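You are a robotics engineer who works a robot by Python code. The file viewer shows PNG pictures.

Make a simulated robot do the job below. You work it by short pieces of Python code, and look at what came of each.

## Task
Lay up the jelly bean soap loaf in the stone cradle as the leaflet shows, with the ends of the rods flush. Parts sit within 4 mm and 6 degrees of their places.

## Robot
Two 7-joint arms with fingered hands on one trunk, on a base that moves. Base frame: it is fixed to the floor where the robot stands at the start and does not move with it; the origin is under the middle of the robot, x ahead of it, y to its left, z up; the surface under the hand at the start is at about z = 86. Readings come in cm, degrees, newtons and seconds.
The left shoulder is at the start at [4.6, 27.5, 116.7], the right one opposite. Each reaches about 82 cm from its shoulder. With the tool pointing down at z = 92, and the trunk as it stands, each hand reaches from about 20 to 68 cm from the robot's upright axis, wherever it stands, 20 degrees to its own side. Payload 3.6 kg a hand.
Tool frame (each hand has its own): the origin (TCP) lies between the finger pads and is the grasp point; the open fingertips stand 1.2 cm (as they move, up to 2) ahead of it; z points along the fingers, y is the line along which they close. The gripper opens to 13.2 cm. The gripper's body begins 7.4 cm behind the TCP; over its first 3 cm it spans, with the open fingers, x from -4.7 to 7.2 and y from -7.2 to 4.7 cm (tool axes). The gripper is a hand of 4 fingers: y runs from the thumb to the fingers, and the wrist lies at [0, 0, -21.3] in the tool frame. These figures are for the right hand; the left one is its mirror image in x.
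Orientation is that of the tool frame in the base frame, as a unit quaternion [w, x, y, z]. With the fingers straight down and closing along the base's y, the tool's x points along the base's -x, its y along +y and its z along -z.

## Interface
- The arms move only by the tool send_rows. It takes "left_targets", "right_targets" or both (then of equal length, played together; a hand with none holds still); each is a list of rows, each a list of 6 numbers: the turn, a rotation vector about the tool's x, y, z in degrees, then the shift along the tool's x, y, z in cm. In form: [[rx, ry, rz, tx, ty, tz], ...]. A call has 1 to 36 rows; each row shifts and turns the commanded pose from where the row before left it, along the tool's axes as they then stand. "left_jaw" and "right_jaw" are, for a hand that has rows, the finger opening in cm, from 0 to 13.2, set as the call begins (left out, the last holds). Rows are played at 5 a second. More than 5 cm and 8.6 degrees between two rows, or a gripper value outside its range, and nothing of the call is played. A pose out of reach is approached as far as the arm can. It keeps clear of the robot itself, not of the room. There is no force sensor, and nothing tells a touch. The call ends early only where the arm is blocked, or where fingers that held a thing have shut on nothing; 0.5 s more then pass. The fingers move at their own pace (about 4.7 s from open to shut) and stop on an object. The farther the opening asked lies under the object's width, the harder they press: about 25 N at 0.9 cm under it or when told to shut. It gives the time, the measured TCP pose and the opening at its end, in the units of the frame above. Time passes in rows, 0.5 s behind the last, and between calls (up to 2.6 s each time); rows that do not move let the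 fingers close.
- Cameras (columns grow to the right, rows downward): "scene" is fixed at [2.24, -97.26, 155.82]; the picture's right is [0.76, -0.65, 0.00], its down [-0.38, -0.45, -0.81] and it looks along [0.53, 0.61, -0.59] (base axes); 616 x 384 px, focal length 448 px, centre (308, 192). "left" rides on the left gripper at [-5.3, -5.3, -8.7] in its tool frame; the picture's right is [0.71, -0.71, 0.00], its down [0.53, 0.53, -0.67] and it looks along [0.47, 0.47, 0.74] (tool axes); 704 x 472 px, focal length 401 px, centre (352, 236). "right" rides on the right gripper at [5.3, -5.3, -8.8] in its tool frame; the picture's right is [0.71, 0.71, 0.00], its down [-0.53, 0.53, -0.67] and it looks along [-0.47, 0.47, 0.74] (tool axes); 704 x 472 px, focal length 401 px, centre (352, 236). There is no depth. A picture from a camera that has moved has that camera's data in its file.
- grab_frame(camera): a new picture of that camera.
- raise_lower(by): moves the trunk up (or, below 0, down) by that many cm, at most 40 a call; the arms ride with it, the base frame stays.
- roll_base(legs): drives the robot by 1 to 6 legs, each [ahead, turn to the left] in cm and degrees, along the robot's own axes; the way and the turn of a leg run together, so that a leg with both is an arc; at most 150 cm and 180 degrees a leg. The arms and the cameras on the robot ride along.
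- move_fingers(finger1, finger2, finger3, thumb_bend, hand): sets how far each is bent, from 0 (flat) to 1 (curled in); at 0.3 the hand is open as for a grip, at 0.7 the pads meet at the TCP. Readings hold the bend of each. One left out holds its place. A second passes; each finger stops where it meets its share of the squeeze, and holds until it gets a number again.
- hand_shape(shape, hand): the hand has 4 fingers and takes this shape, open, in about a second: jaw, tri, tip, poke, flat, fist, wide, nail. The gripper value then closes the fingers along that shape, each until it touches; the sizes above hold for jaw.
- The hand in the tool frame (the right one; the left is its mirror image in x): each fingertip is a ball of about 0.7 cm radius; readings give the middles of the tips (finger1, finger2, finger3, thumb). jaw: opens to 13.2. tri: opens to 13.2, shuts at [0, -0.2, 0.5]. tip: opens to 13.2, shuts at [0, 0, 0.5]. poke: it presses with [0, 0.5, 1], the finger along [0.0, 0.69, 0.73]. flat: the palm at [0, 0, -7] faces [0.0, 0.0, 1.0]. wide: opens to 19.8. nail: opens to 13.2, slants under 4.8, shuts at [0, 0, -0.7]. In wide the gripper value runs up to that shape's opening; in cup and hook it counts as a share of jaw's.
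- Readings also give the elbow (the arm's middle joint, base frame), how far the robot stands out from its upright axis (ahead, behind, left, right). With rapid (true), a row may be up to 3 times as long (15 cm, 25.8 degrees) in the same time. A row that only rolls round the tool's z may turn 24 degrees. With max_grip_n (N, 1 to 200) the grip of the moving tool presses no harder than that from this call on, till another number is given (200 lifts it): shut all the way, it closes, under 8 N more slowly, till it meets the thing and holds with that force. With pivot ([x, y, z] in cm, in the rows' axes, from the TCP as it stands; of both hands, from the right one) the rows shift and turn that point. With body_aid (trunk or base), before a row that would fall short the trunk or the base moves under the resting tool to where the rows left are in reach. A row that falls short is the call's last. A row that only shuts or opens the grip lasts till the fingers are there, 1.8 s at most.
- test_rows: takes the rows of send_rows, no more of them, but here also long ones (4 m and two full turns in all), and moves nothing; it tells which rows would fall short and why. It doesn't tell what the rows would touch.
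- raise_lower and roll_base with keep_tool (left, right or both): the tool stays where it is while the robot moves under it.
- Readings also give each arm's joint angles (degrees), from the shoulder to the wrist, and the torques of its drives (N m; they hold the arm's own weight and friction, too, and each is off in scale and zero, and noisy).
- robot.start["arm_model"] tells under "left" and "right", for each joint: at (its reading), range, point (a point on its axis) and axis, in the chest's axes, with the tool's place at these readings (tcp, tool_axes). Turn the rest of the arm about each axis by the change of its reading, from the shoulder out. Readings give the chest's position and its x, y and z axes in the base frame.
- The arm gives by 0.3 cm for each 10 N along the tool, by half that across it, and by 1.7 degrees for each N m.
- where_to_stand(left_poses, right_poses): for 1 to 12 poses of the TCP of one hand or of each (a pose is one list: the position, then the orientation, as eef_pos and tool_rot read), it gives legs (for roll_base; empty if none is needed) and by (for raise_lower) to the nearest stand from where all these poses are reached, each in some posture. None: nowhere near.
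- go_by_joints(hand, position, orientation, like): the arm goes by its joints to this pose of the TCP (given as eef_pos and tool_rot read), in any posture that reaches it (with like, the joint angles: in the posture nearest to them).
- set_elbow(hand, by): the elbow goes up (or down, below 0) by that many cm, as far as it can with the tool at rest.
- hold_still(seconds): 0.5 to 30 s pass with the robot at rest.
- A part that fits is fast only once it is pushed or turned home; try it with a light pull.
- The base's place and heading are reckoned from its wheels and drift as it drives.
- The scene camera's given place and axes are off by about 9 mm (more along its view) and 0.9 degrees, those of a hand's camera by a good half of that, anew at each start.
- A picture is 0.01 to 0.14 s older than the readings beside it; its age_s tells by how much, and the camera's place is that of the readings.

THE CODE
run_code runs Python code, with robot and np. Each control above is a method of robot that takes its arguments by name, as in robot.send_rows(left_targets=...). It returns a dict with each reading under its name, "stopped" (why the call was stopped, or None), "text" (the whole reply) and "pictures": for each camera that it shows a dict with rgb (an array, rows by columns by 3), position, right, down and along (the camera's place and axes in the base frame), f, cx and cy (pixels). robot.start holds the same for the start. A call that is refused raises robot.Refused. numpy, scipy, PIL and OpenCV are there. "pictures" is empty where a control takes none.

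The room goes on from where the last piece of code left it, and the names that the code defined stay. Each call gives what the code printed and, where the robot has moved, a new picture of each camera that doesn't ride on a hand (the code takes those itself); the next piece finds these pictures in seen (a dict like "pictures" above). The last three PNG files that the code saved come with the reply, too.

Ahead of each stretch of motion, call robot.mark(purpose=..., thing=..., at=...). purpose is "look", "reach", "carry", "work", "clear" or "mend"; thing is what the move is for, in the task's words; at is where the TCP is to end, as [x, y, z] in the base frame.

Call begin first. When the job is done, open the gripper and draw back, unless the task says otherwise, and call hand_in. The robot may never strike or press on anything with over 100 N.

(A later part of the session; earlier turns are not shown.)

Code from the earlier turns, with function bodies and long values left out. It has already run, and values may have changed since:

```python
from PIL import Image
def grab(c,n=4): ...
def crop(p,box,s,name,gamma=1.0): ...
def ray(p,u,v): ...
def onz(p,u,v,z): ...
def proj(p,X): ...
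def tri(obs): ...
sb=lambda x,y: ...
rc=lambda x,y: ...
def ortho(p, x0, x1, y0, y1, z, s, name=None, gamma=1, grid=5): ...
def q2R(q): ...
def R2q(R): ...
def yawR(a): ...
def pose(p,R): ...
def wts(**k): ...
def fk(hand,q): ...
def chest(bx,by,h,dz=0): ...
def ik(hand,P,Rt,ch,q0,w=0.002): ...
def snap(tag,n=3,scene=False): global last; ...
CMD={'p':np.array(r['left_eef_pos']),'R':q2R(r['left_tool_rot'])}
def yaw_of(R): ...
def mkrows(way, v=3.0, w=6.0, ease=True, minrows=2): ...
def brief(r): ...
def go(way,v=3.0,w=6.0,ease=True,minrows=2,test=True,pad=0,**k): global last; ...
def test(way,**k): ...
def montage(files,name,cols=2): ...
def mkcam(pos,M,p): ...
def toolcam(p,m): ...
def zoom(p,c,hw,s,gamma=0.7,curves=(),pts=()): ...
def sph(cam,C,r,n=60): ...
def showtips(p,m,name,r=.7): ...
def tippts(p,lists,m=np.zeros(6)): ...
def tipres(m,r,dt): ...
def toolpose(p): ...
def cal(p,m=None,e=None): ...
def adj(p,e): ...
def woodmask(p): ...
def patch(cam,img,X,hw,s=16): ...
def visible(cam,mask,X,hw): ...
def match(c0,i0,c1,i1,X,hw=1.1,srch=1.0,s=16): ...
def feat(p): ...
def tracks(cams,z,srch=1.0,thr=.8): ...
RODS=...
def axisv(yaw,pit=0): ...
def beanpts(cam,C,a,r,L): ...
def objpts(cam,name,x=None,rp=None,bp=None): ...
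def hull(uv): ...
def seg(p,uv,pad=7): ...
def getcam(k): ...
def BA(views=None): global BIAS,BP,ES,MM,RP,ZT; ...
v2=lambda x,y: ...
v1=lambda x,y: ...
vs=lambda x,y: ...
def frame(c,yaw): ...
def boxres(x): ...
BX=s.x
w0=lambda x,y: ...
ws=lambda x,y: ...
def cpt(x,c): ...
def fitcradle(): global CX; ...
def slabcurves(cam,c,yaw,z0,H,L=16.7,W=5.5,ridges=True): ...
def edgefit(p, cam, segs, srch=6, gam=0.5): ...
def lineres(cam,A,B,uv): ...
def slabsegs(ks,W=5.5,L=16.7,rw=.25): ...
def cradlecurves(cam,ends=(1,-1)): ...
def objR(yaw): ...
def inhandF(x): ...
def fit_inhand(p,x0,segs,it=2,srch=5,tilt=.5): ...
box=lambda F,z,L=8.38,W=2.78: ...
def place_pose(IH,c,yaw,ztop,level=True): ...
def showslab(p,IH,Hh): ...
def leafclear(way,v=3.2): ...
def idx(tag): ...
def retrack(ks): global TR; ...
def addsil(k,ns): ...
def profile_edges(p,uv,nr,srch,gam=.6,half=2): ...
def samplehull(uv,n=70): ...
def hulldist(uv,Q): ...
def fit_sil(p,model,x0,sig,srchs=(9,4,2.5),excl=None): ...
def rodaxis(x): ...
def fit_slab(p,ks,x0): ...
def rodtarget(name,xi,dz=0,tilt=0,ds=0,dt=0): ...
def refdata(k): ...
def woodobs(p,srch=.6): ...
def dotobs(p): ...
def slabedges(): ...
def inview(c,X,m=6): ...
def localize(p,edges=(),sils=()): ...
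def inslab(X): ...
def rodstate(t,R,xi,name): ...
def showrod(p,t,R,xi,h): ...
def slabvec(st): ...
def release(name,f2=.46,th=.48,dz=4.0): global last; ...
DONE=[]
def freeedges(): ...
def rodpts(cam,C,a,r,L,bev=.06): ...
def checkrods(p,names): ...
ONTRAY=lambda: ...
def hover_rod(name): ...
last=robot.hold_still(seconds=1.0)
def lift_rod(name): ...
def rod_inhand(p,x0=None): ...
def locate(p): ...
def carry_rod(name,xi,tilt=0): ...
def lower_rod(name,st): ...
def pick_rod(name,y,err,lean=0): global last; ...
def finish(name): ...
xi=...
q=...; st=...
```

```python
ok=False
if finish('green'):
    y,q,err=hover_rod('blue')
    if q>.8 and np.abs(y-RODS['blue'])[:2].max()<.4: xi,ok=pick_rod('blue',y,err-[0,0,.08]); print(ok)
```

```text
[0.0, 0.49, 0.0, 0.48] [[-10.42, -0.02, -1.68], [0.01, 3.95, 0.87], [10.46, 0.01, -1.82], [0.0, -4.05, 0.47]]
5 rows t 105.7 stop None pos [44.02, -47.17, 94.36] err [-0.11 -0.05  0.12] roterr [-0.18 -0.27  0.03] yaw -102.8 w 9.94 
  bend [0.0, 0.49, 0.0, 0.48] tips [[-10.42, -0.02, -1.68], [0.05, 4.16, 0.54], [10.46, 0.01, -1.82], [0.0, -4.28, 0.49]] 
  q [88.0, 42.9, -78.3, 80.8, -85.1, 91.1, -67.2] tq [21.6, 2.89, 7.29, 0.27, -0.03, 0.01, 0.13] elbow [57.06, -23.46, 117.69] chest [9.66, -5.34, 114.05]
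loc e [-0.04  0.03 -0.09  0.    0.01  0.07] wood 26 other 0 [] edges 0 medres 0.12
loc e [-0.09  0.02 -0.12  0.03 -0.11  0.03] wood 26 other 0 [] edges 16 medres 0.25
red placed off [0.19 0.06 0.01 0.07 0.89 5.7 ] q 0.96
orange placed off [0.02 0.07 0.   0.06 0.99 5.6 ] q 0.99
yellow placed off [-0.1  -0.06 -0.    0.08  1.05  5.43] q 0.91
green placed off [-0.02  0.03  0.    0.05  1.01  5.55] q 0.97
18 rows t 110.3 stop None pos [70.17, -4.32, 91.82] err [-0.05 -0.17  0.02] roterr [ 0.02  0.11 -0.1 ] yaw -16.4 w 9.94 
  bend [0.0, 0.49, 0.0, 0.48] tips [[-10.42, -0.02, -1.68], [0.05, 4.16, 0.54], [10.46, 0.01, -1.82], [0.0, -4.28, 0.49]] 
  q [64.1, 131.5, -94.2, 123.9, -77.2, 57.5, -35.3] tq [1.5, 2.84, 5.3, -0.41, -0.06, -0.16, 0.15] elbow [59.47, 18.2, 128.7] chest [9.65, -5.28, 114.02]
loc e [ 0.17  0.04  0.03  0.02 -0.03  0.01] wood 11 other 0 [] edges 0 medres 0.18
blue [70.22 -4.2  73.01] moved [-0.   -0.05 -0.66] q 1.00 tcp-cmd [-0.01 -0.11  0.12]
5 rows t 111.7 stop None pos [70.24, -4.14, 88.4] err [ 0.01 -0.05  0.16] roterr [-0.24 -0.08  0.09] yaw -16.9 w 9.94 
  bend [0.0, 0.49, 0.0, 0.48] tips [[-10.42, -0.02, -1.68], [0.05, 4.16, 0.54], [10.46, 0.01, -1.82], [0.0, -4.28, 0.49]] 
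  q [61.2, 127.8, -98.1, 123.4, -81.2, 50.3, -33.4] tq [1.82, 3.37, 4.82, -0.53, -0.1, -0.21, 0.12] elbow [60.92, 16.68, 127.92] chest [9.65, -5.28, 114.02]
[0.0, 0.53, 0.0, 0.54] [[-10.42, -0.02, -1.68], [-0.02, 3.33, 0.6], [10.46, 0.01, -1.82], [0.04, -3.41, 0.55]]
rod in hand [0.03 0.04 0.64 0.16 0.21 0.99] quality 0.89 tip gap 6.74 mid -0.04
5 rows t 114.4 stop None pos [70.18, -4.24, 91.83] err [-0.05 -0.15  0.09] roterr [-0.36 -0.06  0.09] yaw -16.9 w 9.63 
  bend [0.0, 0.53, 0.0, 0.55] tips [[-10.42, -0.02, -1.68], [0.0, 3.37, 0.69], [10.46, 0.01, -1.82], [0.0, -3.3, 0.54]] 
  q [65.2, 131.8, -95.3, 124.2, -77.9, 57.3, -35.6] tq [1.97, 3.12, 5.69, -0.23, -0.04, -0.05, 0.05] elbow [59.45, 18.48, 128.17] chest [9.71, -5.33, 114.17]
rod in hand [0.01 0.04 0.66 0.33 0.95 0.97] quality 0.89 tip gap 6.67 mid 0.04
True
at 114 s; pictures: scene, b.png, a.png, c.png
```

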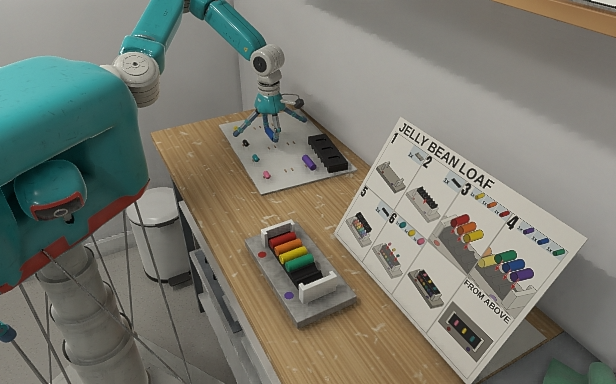

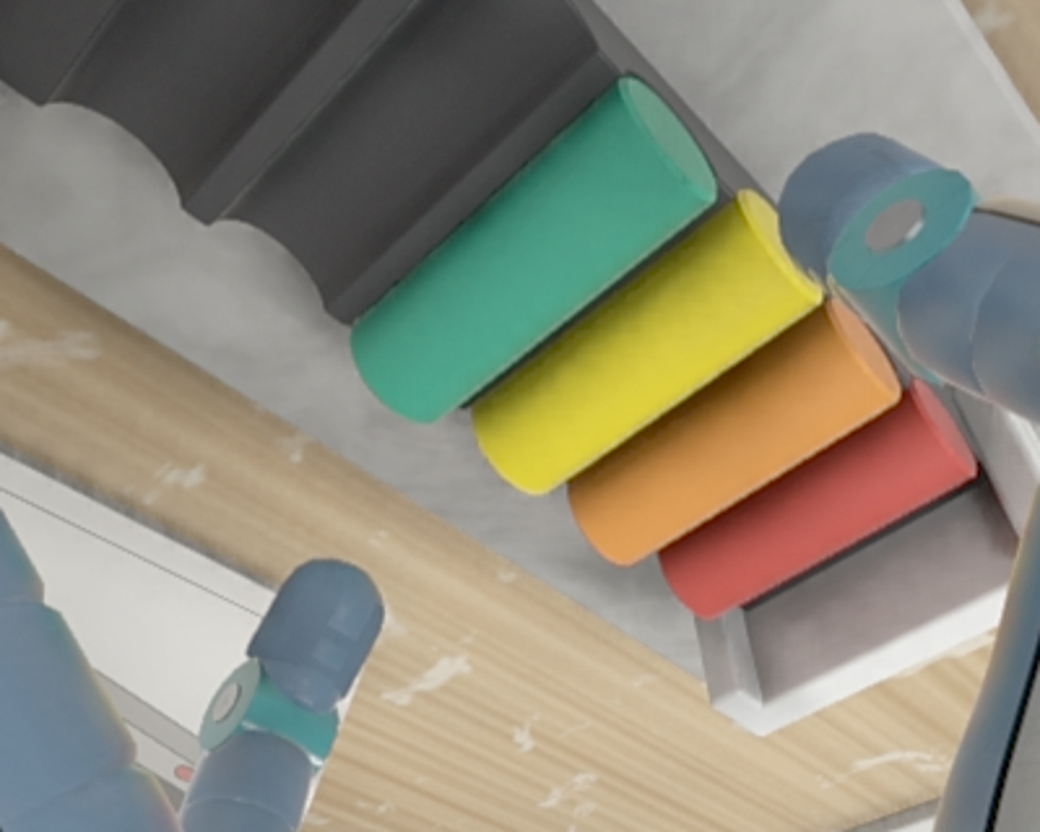

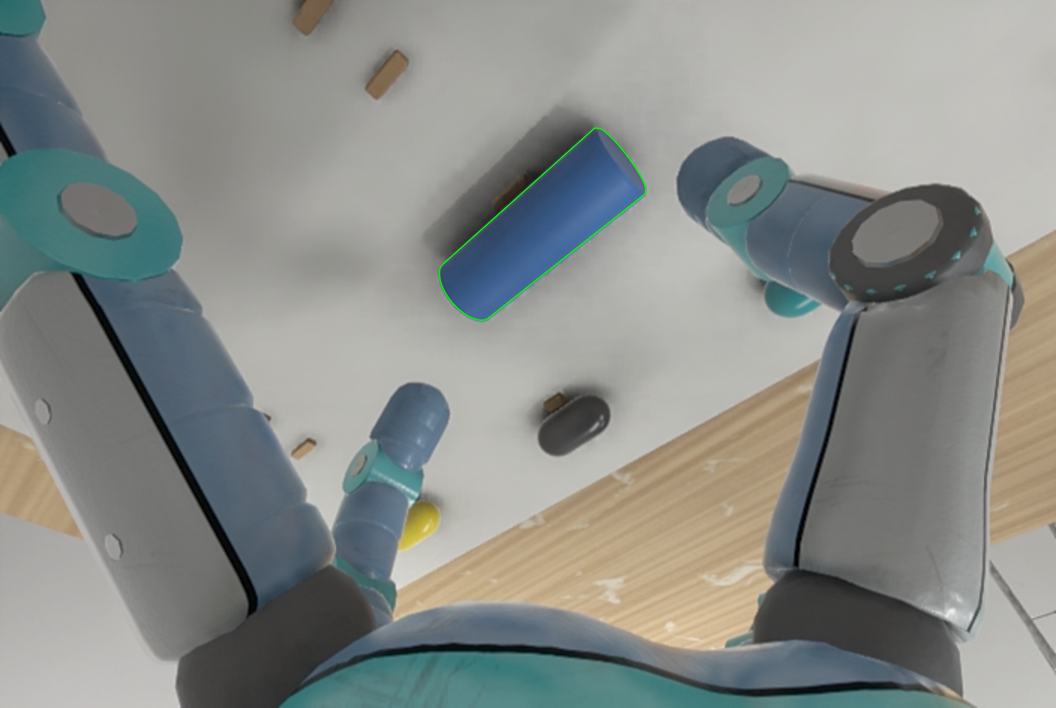

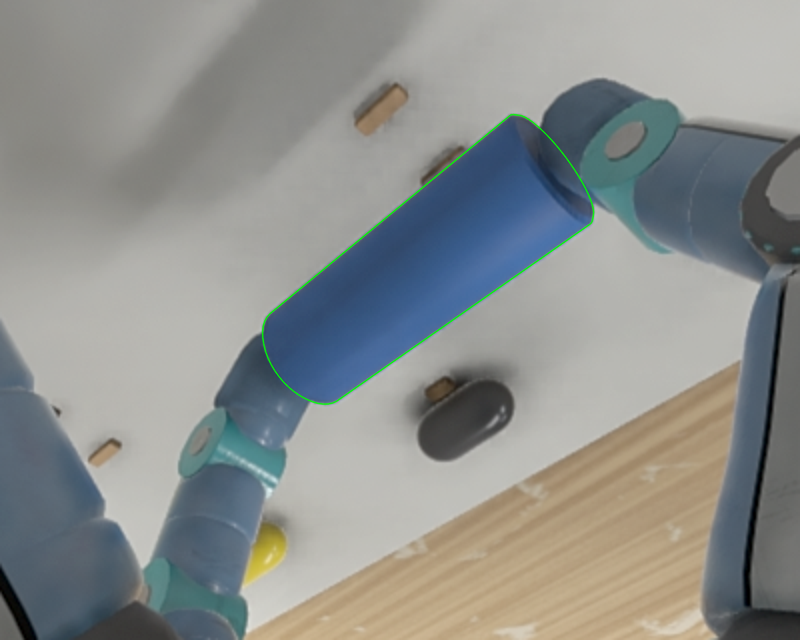

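```python
st,q=carry_rod('blue',xi,tilt=2)
if q>.6 and np.abs(st-[0,0,2.6]).max()<.5: st,q=lower_rod('blue',st-[0,0,.04])
```

```text
20 rows t 119.4 stop None pos [43.46, -49.58, 93.2] err [0.06 0.05 0.27] roterr [-0.39 -0.14  0.1 ] yaw -102.8 w 9.63 
  bend [0.0, 0.53, 0.0, 0.55] tips [[-10.42, -0.02, -1.68], [0.0, 3.37, 0.69], [10.46, 0.01, -1.82], [0.0, -3.3, 0.54]] 
  q [86.9, 40.3, -77.9, 76.1, -86.6, 86.9, -69.7] tq [21.76, 2.78, 7.31, 0.48, -0.02, -0.02, 0.16] elbow [56.1, -24.23, 116.93] chest [9.56, -5.55, 114.1]
rod in hand [0.   0.04 0.65 0.94 1.91 0.99] quality 0.87 tip gap 6.67 mid 0.04
loc e [-0.2   0.08 -0.06  0.09  0.08  0.1 ] wood 16 other 0 [] edges 0 medres 0.09
loc e [-0.23  0.05 -0.08  0.12 -0.    0.1 ] wood 18 other 0 [] edges 16 medres 0.43
tcp-cmd [-0.16 -0.12  0.21]
blue off seat (along, across, up) [-0.11 -0.08  2.55] yaw 0.9 pitch -1.0
side fingertips at seat [array([-14.24,  -0.1 ,   3.97]), array([ 6.62, -0.05,  4.76])]
6 rows t 120.8 stop None pos [43.56, -49.53, 90.59] err [0.06 0.01 0.14] roterr [-0.47 -0.05  0.1 ] yaw -102.8 w 9.62 
  bend [0.0, 0.53, 0.0, 0.55] tips [[-10.42, -0.02, -1.68], [0.0, 3.37, 0.69], [10.46, 0.01, -1.82], [0.0, -3.3, 0.54]] 
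  q [84.7, 39.5, -78.9, 75.9, -88.2, 84.6, -69.8] tq [20.53, 2.27, 6.16, 0.2, -0.05, 0.04, 0.09] elbow [56.36, -24.81, 115.74] chest [9.56, -5.54, 114.1]
rod in hand [-0.07  0.04  0.6  -0.42  0.03  0.99] quality 0.86 tip gap 6.67 mid 0.04
loc e [-0.04  0.14 -0.01 -0.    0.03  0.05] wood 11 other 0 [] edges 0 medres 0.08
loc e [-0.09  0.1  -0.05  0.06 -0.1   0.02] wood 11 other 0 [] edges 13 medres 0.45
tcp-cmd [-0.15 -0.11  0.27]
blue off seat (along, across, up) [-0.06  0.01  0.16] yaw -0.5 pitch 0.9
at 121 s; pictures: scene, a.png, b.png
```

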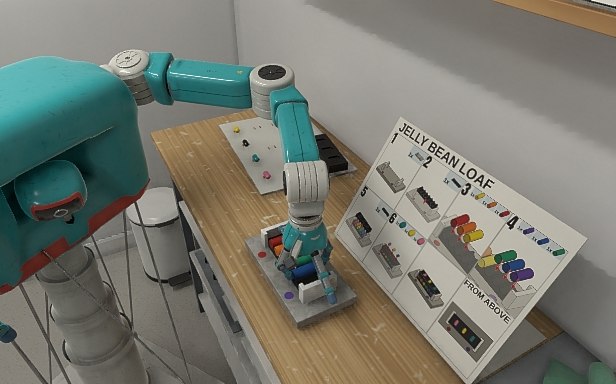

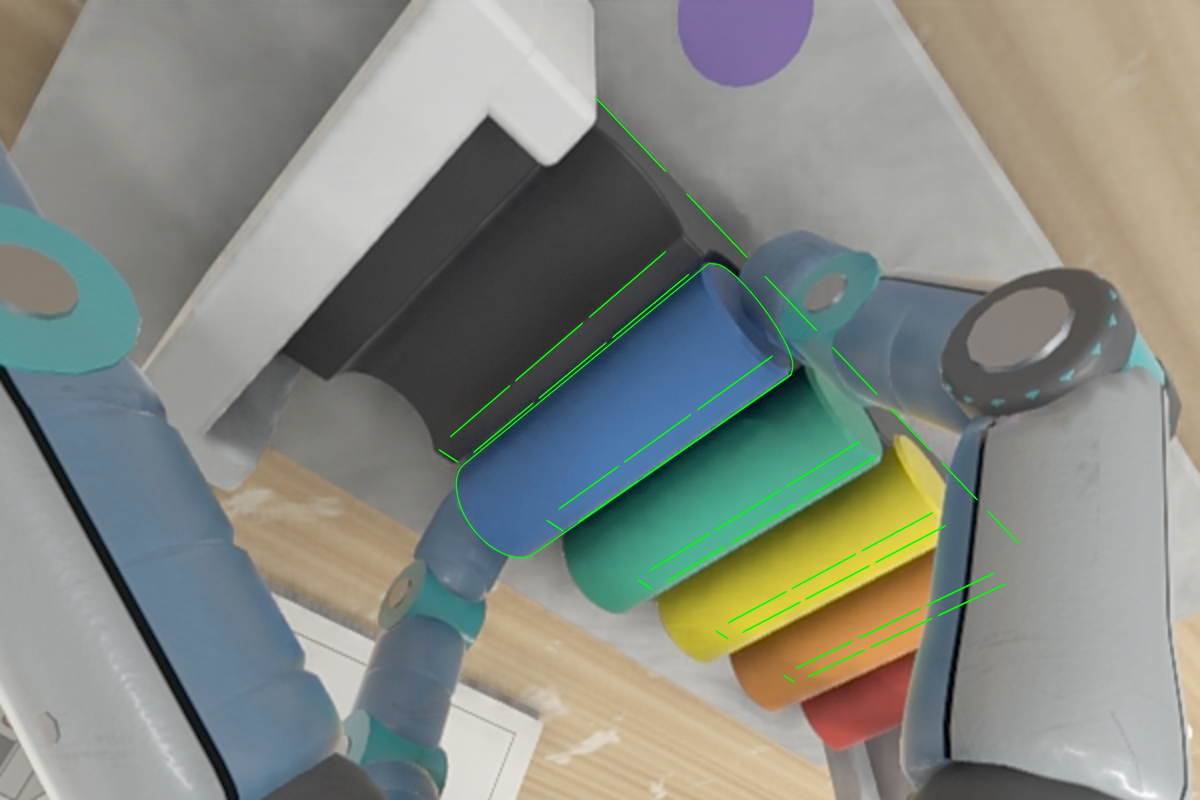

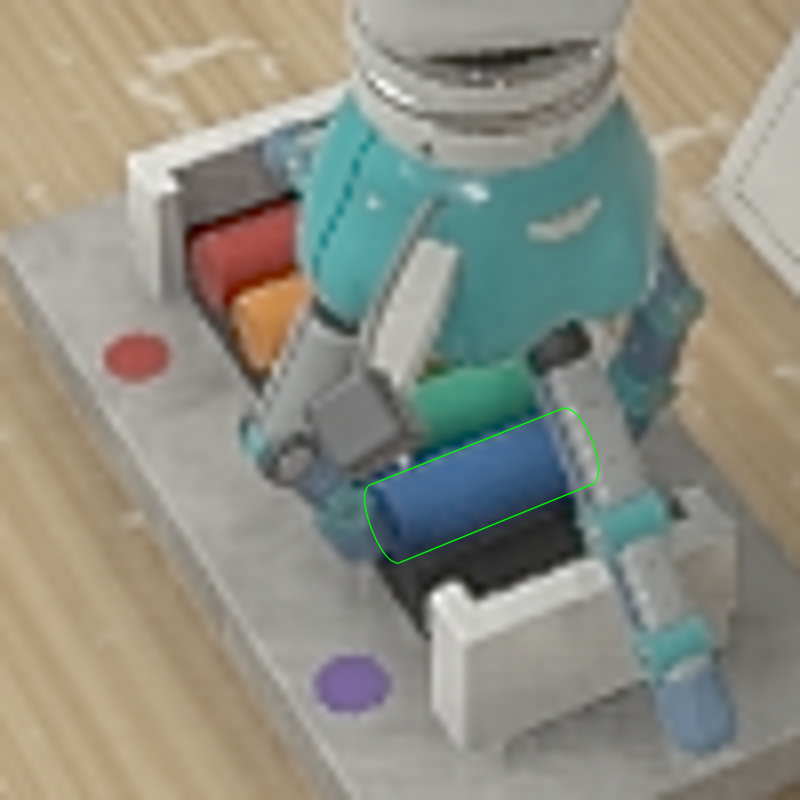

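```python
ok=False
if finish('blue'):
    y,q,err=hover_rod('purple')
    if q>.8 and np.abs(y-RODS['purple'])[:2].max()<.4: xi,ok=pick_rod('purple',y,err-[0,0,.06],-3); print(ok)
```

```text
[0.0, 0.49, 0.0, 0.48] [[-10.42, -0.02, -1.68], [-0.02, 4.14, 0.62], [10.46, 0.01, -1.82], [0.02, -4.47, 0.61]]
5 rows t 123.2 stop None pos [43.59, -49.5, 94.67] err [0.09 0.04 0.22] roterr [-0.31 -0.07  0.19] yaw -102.7 w 9.93 
  bend [0.0, 0.49, 0.0, 0.48] tips [[-10.42, -0.02, -1.68], [-0.02, 4.23, 0.63], [10.46, 0.01, -1.82], [0.01, -4.32, 0.52]] 
  q [88.0, 41.0, -77.2, 76.5, -85.8, 88.3, -69.8] tq [22.14, 2.06, 6.85, 0.26, -0.07, -0.08, 0.07] elbow [56.05, -24.45, 117.5] chest [9.56, -5.54, 114.1]
loc e [-0.2   0.17 -0.01  0.09  0.11 -0.03] wood 22 other 0 [] edges 0 medres 0.09
loc e [-0.25  0.16 -0.02  0.09  0.   -0.06] wood 23 other 0 [] edges 11 medres 0.17
red placed off [0.26 0.06 0.01 0.1  0.85 5.73] q 0.84
orange placed off [0.1  0.09 0.01 0.23 0.95 5.66] q 1.00
yellow placed off [-0.02 -0.09  0.    0.14  1.    5.58] q 1.00
green placed off [-0.13 -0.01 -0.01  0.13  1.14  5.46] q 0.97
blue placed off [-0.05  0.07  0.    0.08  1.01  5.58] q 1.00
17 rows t 127.0 stop None pos [72.18, -18.29, 92.0] err [0.04 0.07 0.2 ] roterr [-0.06  0.36 -0.  ] yaw -16.3 w 9.93 
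  bend [0.0, 0.49, 0.0, 0.48] tips [[-10.42, -0.02, -1.68], [-0.02, 4.23, 0.63], [10.46, 0.01, -1.82], [0.01, -4.32, 0.52]] 
  q [64.0, 107.7, -80.1, 108.5, -77.7, 68.0, -22.8] tq [8.25, 4.92, 6.62, -0.04, -0.14, -0.15, 0.18] elbow [66.24, 8.09, 123.71] chest [9.74, -5.41, 113.92]
loc e [ 0.01  0.01 -0.05 -0.05 -0.05  0.  ] wood 10 other 4 ['pink', 'teal'] edges 0 medres 0.16
purple [ 72.19 -18.36  73.01] moved [ 0.05 -0.   -0.67] q 0.97 tcp-cmd [ 0.06 -0.09  0.2 ]
6 rows t 128.8 stop None pos [72.0, -18.38, 88.19] err [-0.1  -0.11  0.05] roterr [-0.02 -0.01  0.08] yaw -16.9 w 9.93 
  bend [0.0, 0.49, 0.0, 0.48] tips [[-10.42, -0.02, -1.68], [-0.02, 4.23, 0.63], [10.46, 0.01, -1.82], [0.01, -4.32, 0.52]] 
  q [60.3, 105.8, -81.9, 110.8, -85.0, 61.4, -18.2] tq [8.41, 4.78, 6.43, -0.22, -0.13, -0.06, 0.05] elbow [66.52, 7.62, 122.81] chest [9.73, -5.4, 113.92]
[0.0, 0.53, 0.0, 0.54] [[-10.42, -0.02, -1.68], [-0.01, 3.3, 0.61], [10.46, 0.01, -1.82], [0.03, -3.36, 0.63]]
rod in hand [-0.06 -0.    0.56  0.02  0.18  0.98] quality 0.89 tip gap 6.66 mid -0.03
5 rows t 131.6 stop None pos [72.1, -18.19, 91.74] err [-0.    0.08  0.1 ] roterr [-0.02 -0.01 -0.03] yaw -17.0 w 9.57 
  bend [0.0, 0.53, 0.0, 0.54] tips [[-10.42, -0.02, -1.68], [-0.01, 3.39, 0.68], [10.46, 0.01, -1.82], [0.01, -3.23, 0.52]] 
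  q [62.6, 108.6, -79.0, 111.6, -82.0, 66.3, -19.7] tq [8.58, 4.65, 6.99, -0.52, -0.05, -0.05, 0.07] elbow [66.15, 8.37, 123.77] chest [9.74, -5.41, 113.92]
rod in hand [-0.03  0.08  0.54 -0.32  0.74  0.97] quality 0.87 tip gap 6.62 mid 0.08
True
at 132 s; pictures: scene, b.png, a.png, c.png
```

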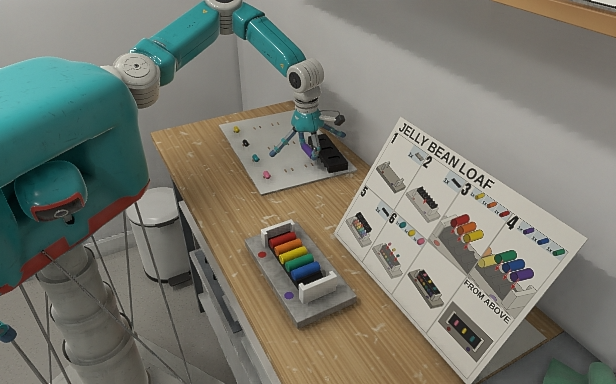

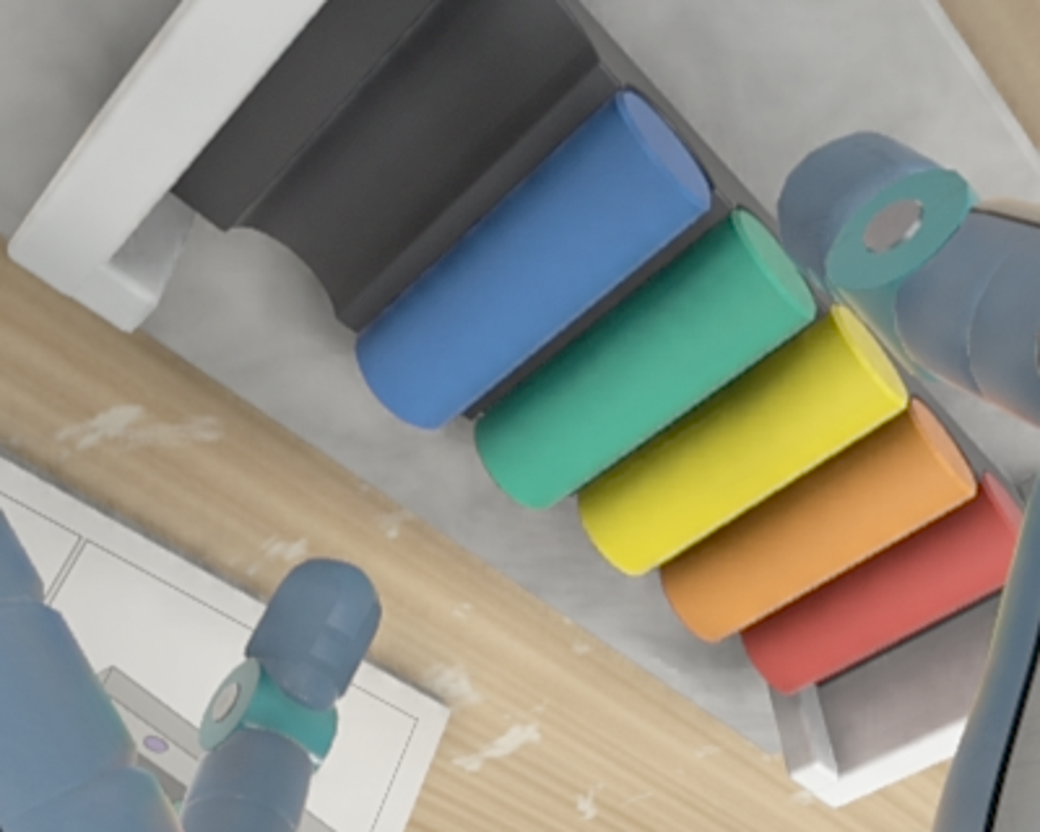

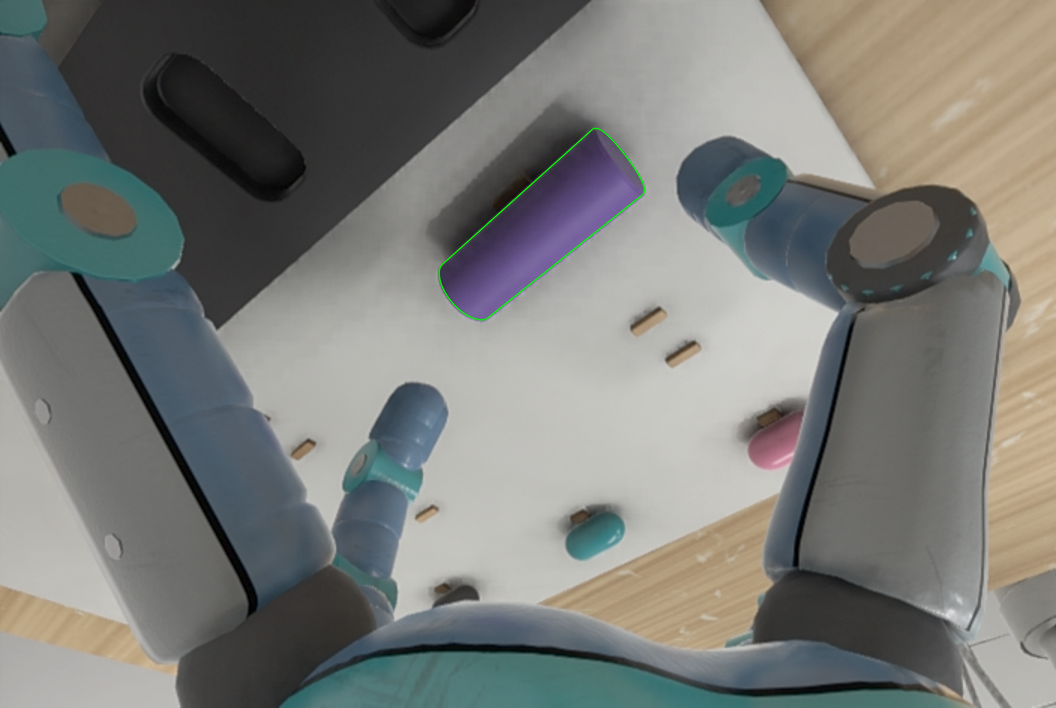

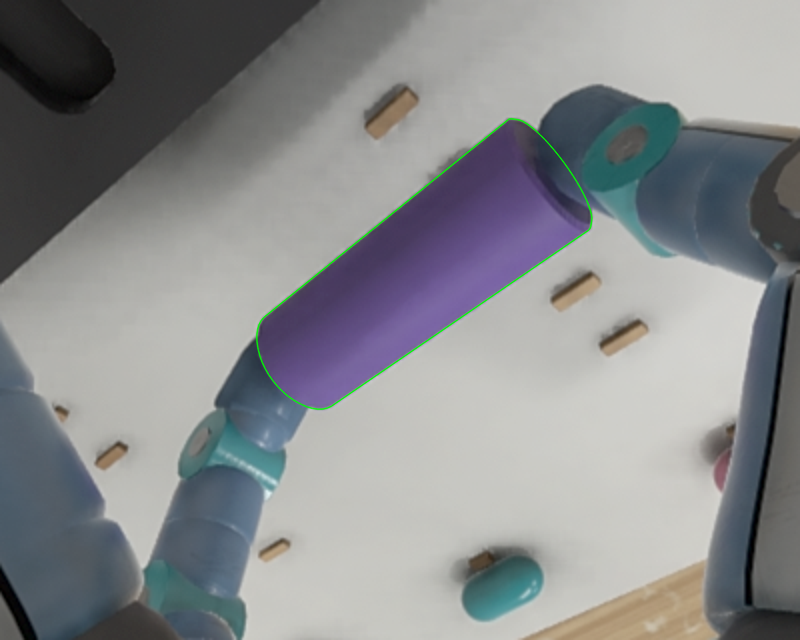

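```python
st,q=carry_rod('purple',xi,tilt=1.5)
if q>.6 and np.abs(st-[0,0,2.6]).max()<.5: st,q=lower_rod('purple',st-[0,-.03,.04])
```

```text
20 rows t 136.0 stop None pos [42.89, -51.98, 93.12] err [0.06 0.03 0.3 ] roterr [-0.12  0.2   0.22] yaw -102.2 w 9.54 
  bend [0.0, 0.53, 0.0, 0.54] tips [[-10.42, -0.02, -1.68], [-0.01, 3.39, 0.68], [10.46, 0.01, -1.82], [0.01, -3.23, 0.52]] 
  q [87.5, 35.8, -77.5, 68.0, -86.9, 87.1, -72.8] tq [21.86, 3.07, 6.77, 0.4, -0.17, -0.24, 0.18] elbow [54.43, -26.12, 116.66] chest [9.74, -5.32, 114.14]
rod in hand [-0.04  0.08  0.52  0.51  2.06  0.99] quality 0.87 tip gap 6.62 mid 0.08
loc e [-0.13  0.01 -0.07  0.07  0.09  0.13] wood 14 other 3 [] edges 0 medres 0.17
loc e [-0.14  0.02 -0.09  0.09  0.06  0.11] wood 15 other 3 [] edges 8 medres 0.19
tcp-cmd [-0.01  0.01  0.21]
purple off seat (along, across, up) [0.05 0.04 2.55] yaw 1.1 pitch -1.6
side fingertips at seat [array([-16.68,  -0.03,   3.91]), array([ 4.19, -0.18,  4.58])]
6 rows t 137.7 stop None pos [42.83, -52.04, 90.66] err [0.08 0.   0.34] roterr [-0.3   0.06  0.22] yaw -102.2 w 9.57 
  bend [0.0, 0.53, 0.0, 0.54] tips [[-10.42, -0.02, -1.68], [-0.01, 3.39, 0.68], [10.46, 0.01, -1.82], [0.01, -3.23, 0.52]] 
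  q [85.5, 34.6, -78.4, 67.3, -88.3, 84.9, -72.9] tq [20.72, 2.84, 5.86, 0.88, -0.06, 0.05, 0.13] elbow [54.08, -26.06, 115.2] chest [9.73, -5.32, 114.14]
rod in hand [-0.03  0.09  0.61 -0.35  0.43  1.08] quality 0.77 tip gap 6.62 mid 0.08
loc e [-0.09  0.05 -0.03  0.    0.04  0.19] wood 6 other 3 [] edges 0 medres 0.13
loc e [-0.09  0.07 -0.08  0.05 -0.01  0.17] wood 6 other 3 [] edges 5 medres 0.37
tcp-cmd [-0.02 -0.07  0.22]
purple off seat (along, across, up) [-0.05 -0.01 -0.02] yaw 0.2 pitch 0.1
at 138 s; pictures: scene, a.png, b.png
```

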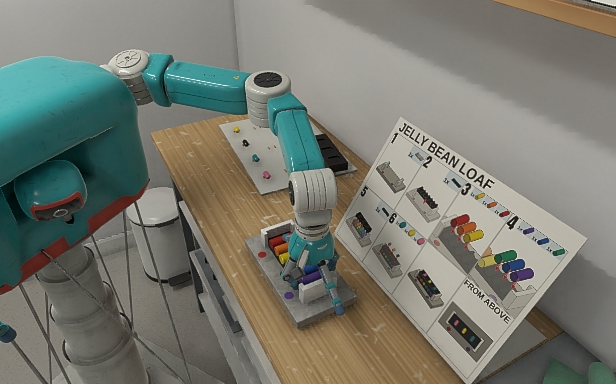

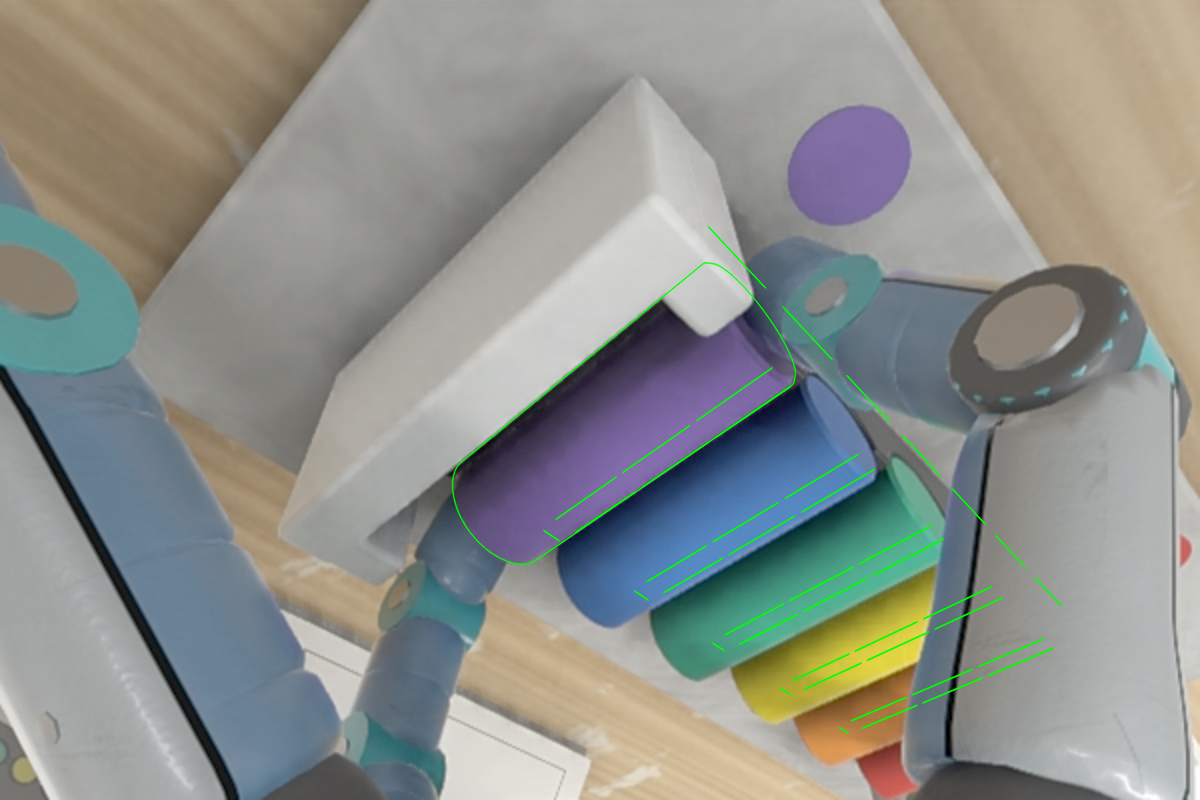

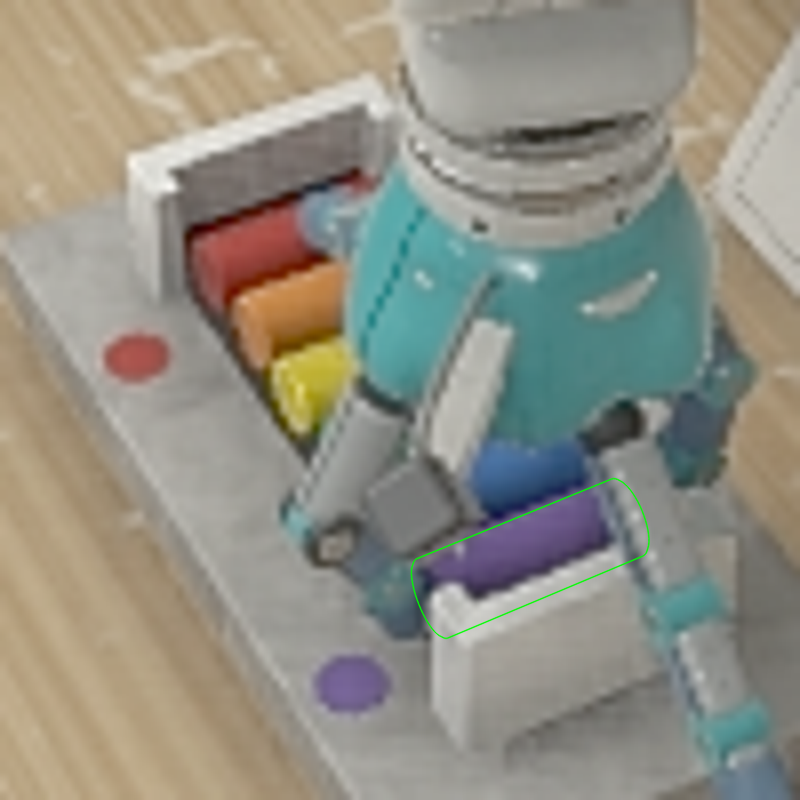

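```python
DONE.append('purple'); p=release('purple',f2=.47,th=.47,dz=6.0)
cs=checkrods(p,DONE); c=cal(p)
Image.fromarray(zoom(p,[352,200],[220,200],3,.6,curves=cradlecurves(c))).save('a.png'); Image.fromarray(zoom(p['scene'],[300,265],[50,50],9,.7)).save('b.png')
```

```text
[0.0, 0.48, 0.0, 0.46] [[-10.42, -0.02, -1.68], [-0.04, 4.09, 0.58], [10.46, 0.01, -1.82], [0.02, -4.59, 0.49]]
7 rows t 140.7 stop None pos [42.9, -52.19, 96.61] err [ 0.15 -0.15  0.29] roterr [-0.13  0.04  0.22] yaw -102.2 w 9.99 
  bend [0.0, 0.47, 0.0, 0.47] tips [[-10.42, -0.02, -1.68], [0.08, 4.37, 0.63], [10.46, 0.01, -1.82], [-0.05, -4.41, 0.49]] 
  q [90.4, 36.5, -76.1, 67.6, -85.1, 90.4, -73.0] tq [22.76, 2.04, 6.69, 0.29, -0.03, -0.01, 0.05] elbow [53.99, -25.98, 118.27] chest [9.74, -5.33, 114.14]
loc e [-0.19  0.2  -0.    0.07  0.16  0.05] wood 21 other 3 [] edges 0 medres 0.17
loc e [-0.2   0.21 -0.02  0.06  0.09  0.04] wood 21 other 3 [] edges 7 medres 0.15
red placed off [ 0.33  0.11  0.   -0.08  0.84  5.73] q 0.84
orange placed off [ 0.18  0.14  0.01 -0.01  0.93  5.66] q 0.99
yellow placed off [ 0.08 -0.02  0.01  0.08  0.96  5.61] q 0.97
green placed off [-0.02  0.07 -0.    0.03  1.09  5.49] q 0.97
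blue placed off [-0.12  0.1  -0.    0.16  1.12  5.49] q 0.96
purple placed off [-0.01 -0.02  0.    0.35  1.04  5.55] q 0.89
at 141 s; pictures: scene, a.png, b.png
```

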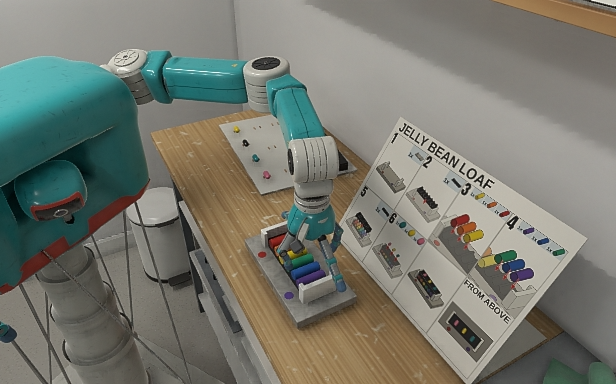

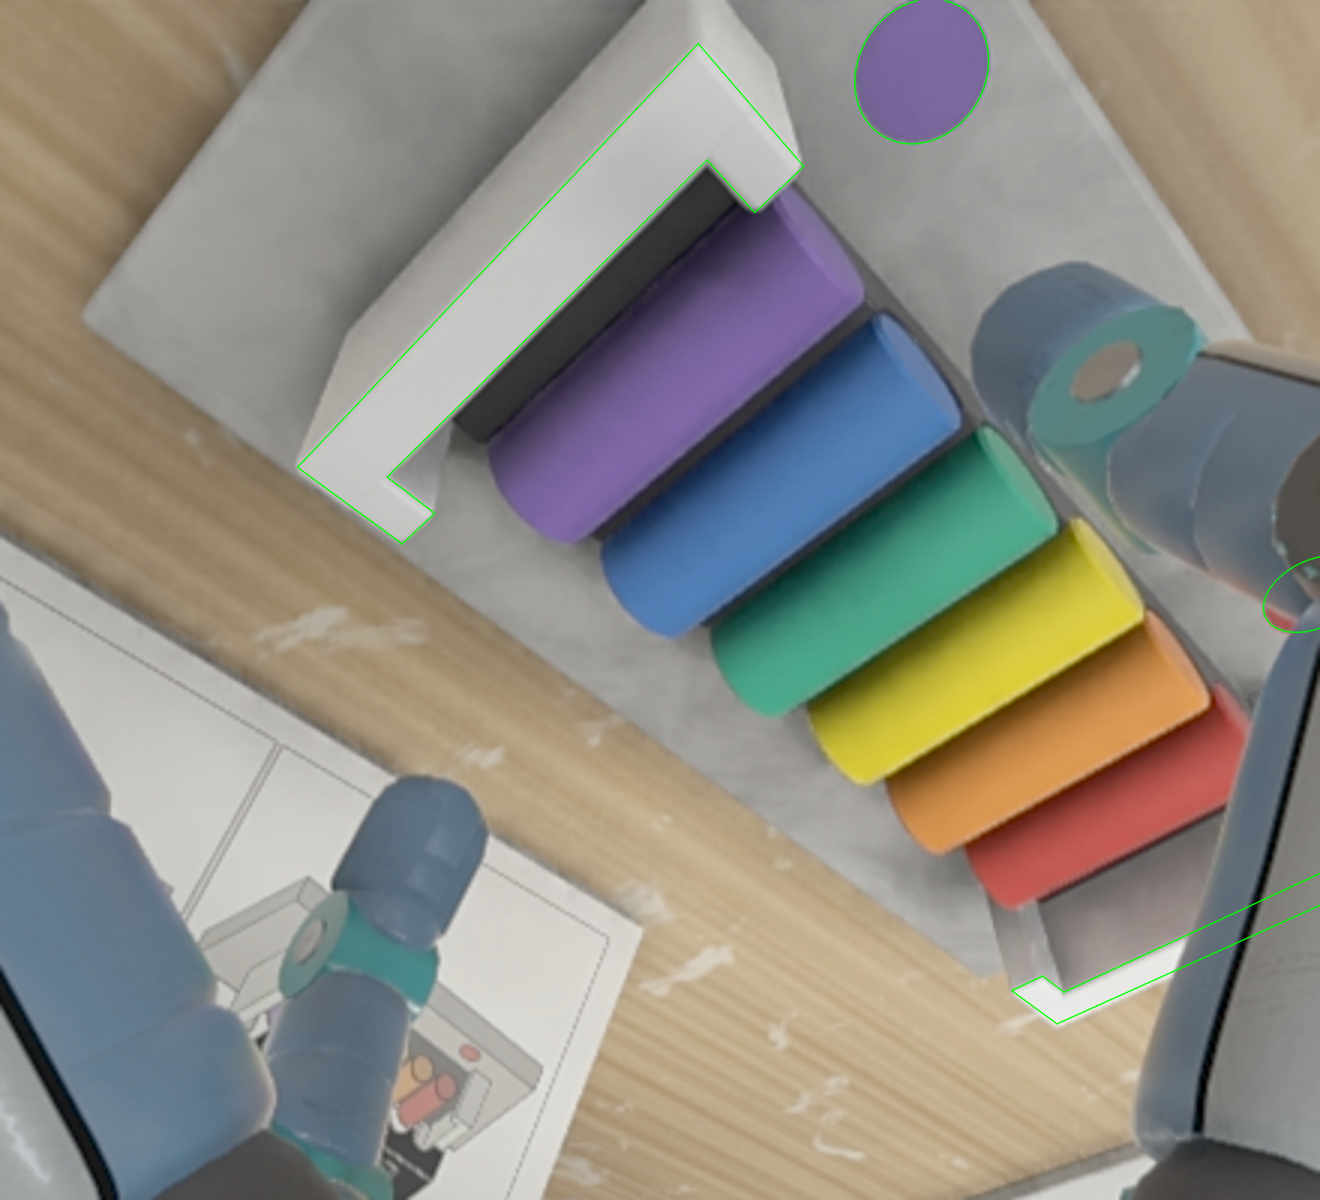

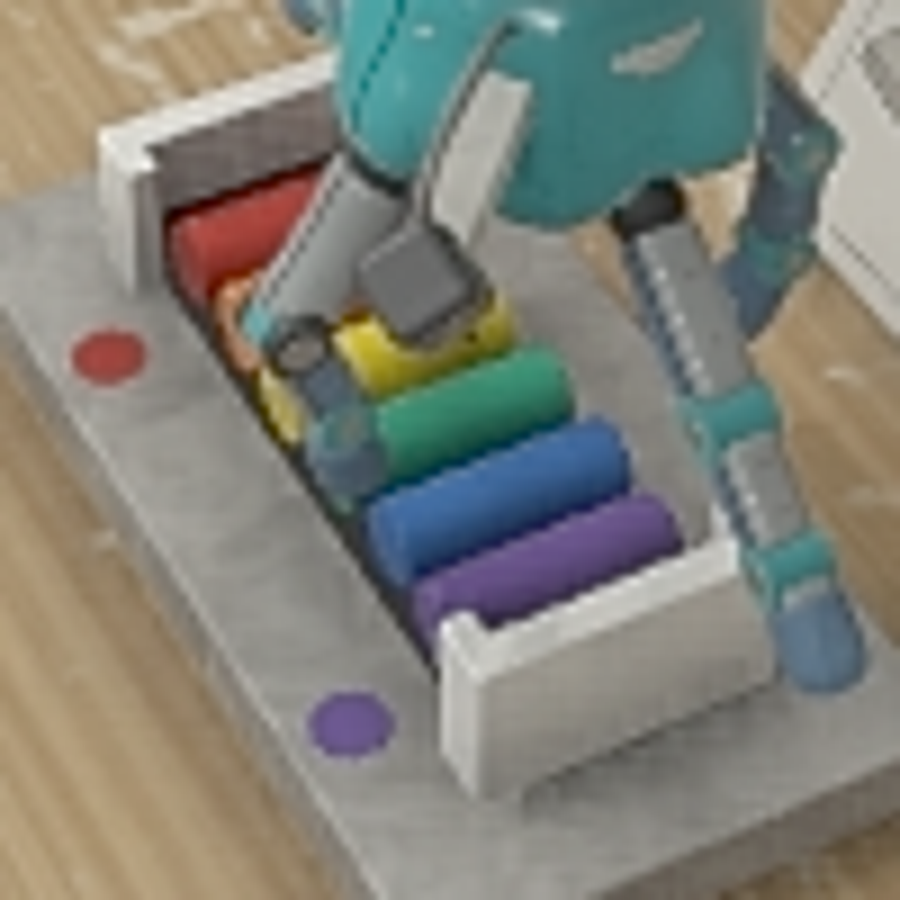

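```python
TS=BX[7:10].copy(); TH=2.26; F=frame(TS,TS[2]); Rt=yawR(TS[2]-135)
robot.mark(purpose="reach",thing="top slab of the soap loaf",at=F(0,0,88.8).tolist())
way=[([46,-42,98.8],yawR(-95)),([55,-30,99],yawR(-80)),(F(0,0,96)+[-3.5,-1.2,0],yawR(TS[2]-136)),(F(0,0,92.8),Rt)]
print(leafclear(way))
go(way,v=3.2,left_jaw=10.5,max_grip_n=12); print(last['left_shape'])
p=snap('overtop'); t,R=localize(p,sils=['pink','teal','ybean']); c=cal(p); print(t-CMD['p'])
Image.fromarray(zoom(p,[352,236],[352,236],2,.5,curves=[proj(c,np.array([F(s,tt*2.78,86.75+TH) for s,tt in [(-4,-1),(8.38,-1),(8.38,1),(-4,1)]]))])).save('a.png')
Image.fromarray(zoom(p['scene'],[300,265],[50,50],9,.7)).save('b.png')
```

```text
8.121635307844244
19 rows t 144.9 stop None pos [79.23, -17.96, 93.04] err [-0.06  0.    0.24] roterr [0.   0.   0.12] yaw -66.5 w 10.15 
  bend [0.38, 0.38, 0.39, 0.4] tips [[-5.93, -0.03, 0.5], [0.05, 5.91, 0.53], [5.89, -0.02, 0.51], [-0.01, -5.93, 0.47]] 
  q [61.1, 104.7, -76.9, 91.6, -73.7, 71.9, -87.2] tq [9.11, 6.07, 6.61, -0.37, -0.16, -0.2, 0.15] elbow [66.85, 7.09, 122.74] chest [9.73, -5.37, 113.97]
wide
loc e [ 0.03  0.   -0.03 -0.02 -0.02 -0.03] wood 1 other 0 [] edges 0 medres 0.07
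[0.01 0.01 0.29]
at 145 s; pictures: scene, a.png, b.png
```

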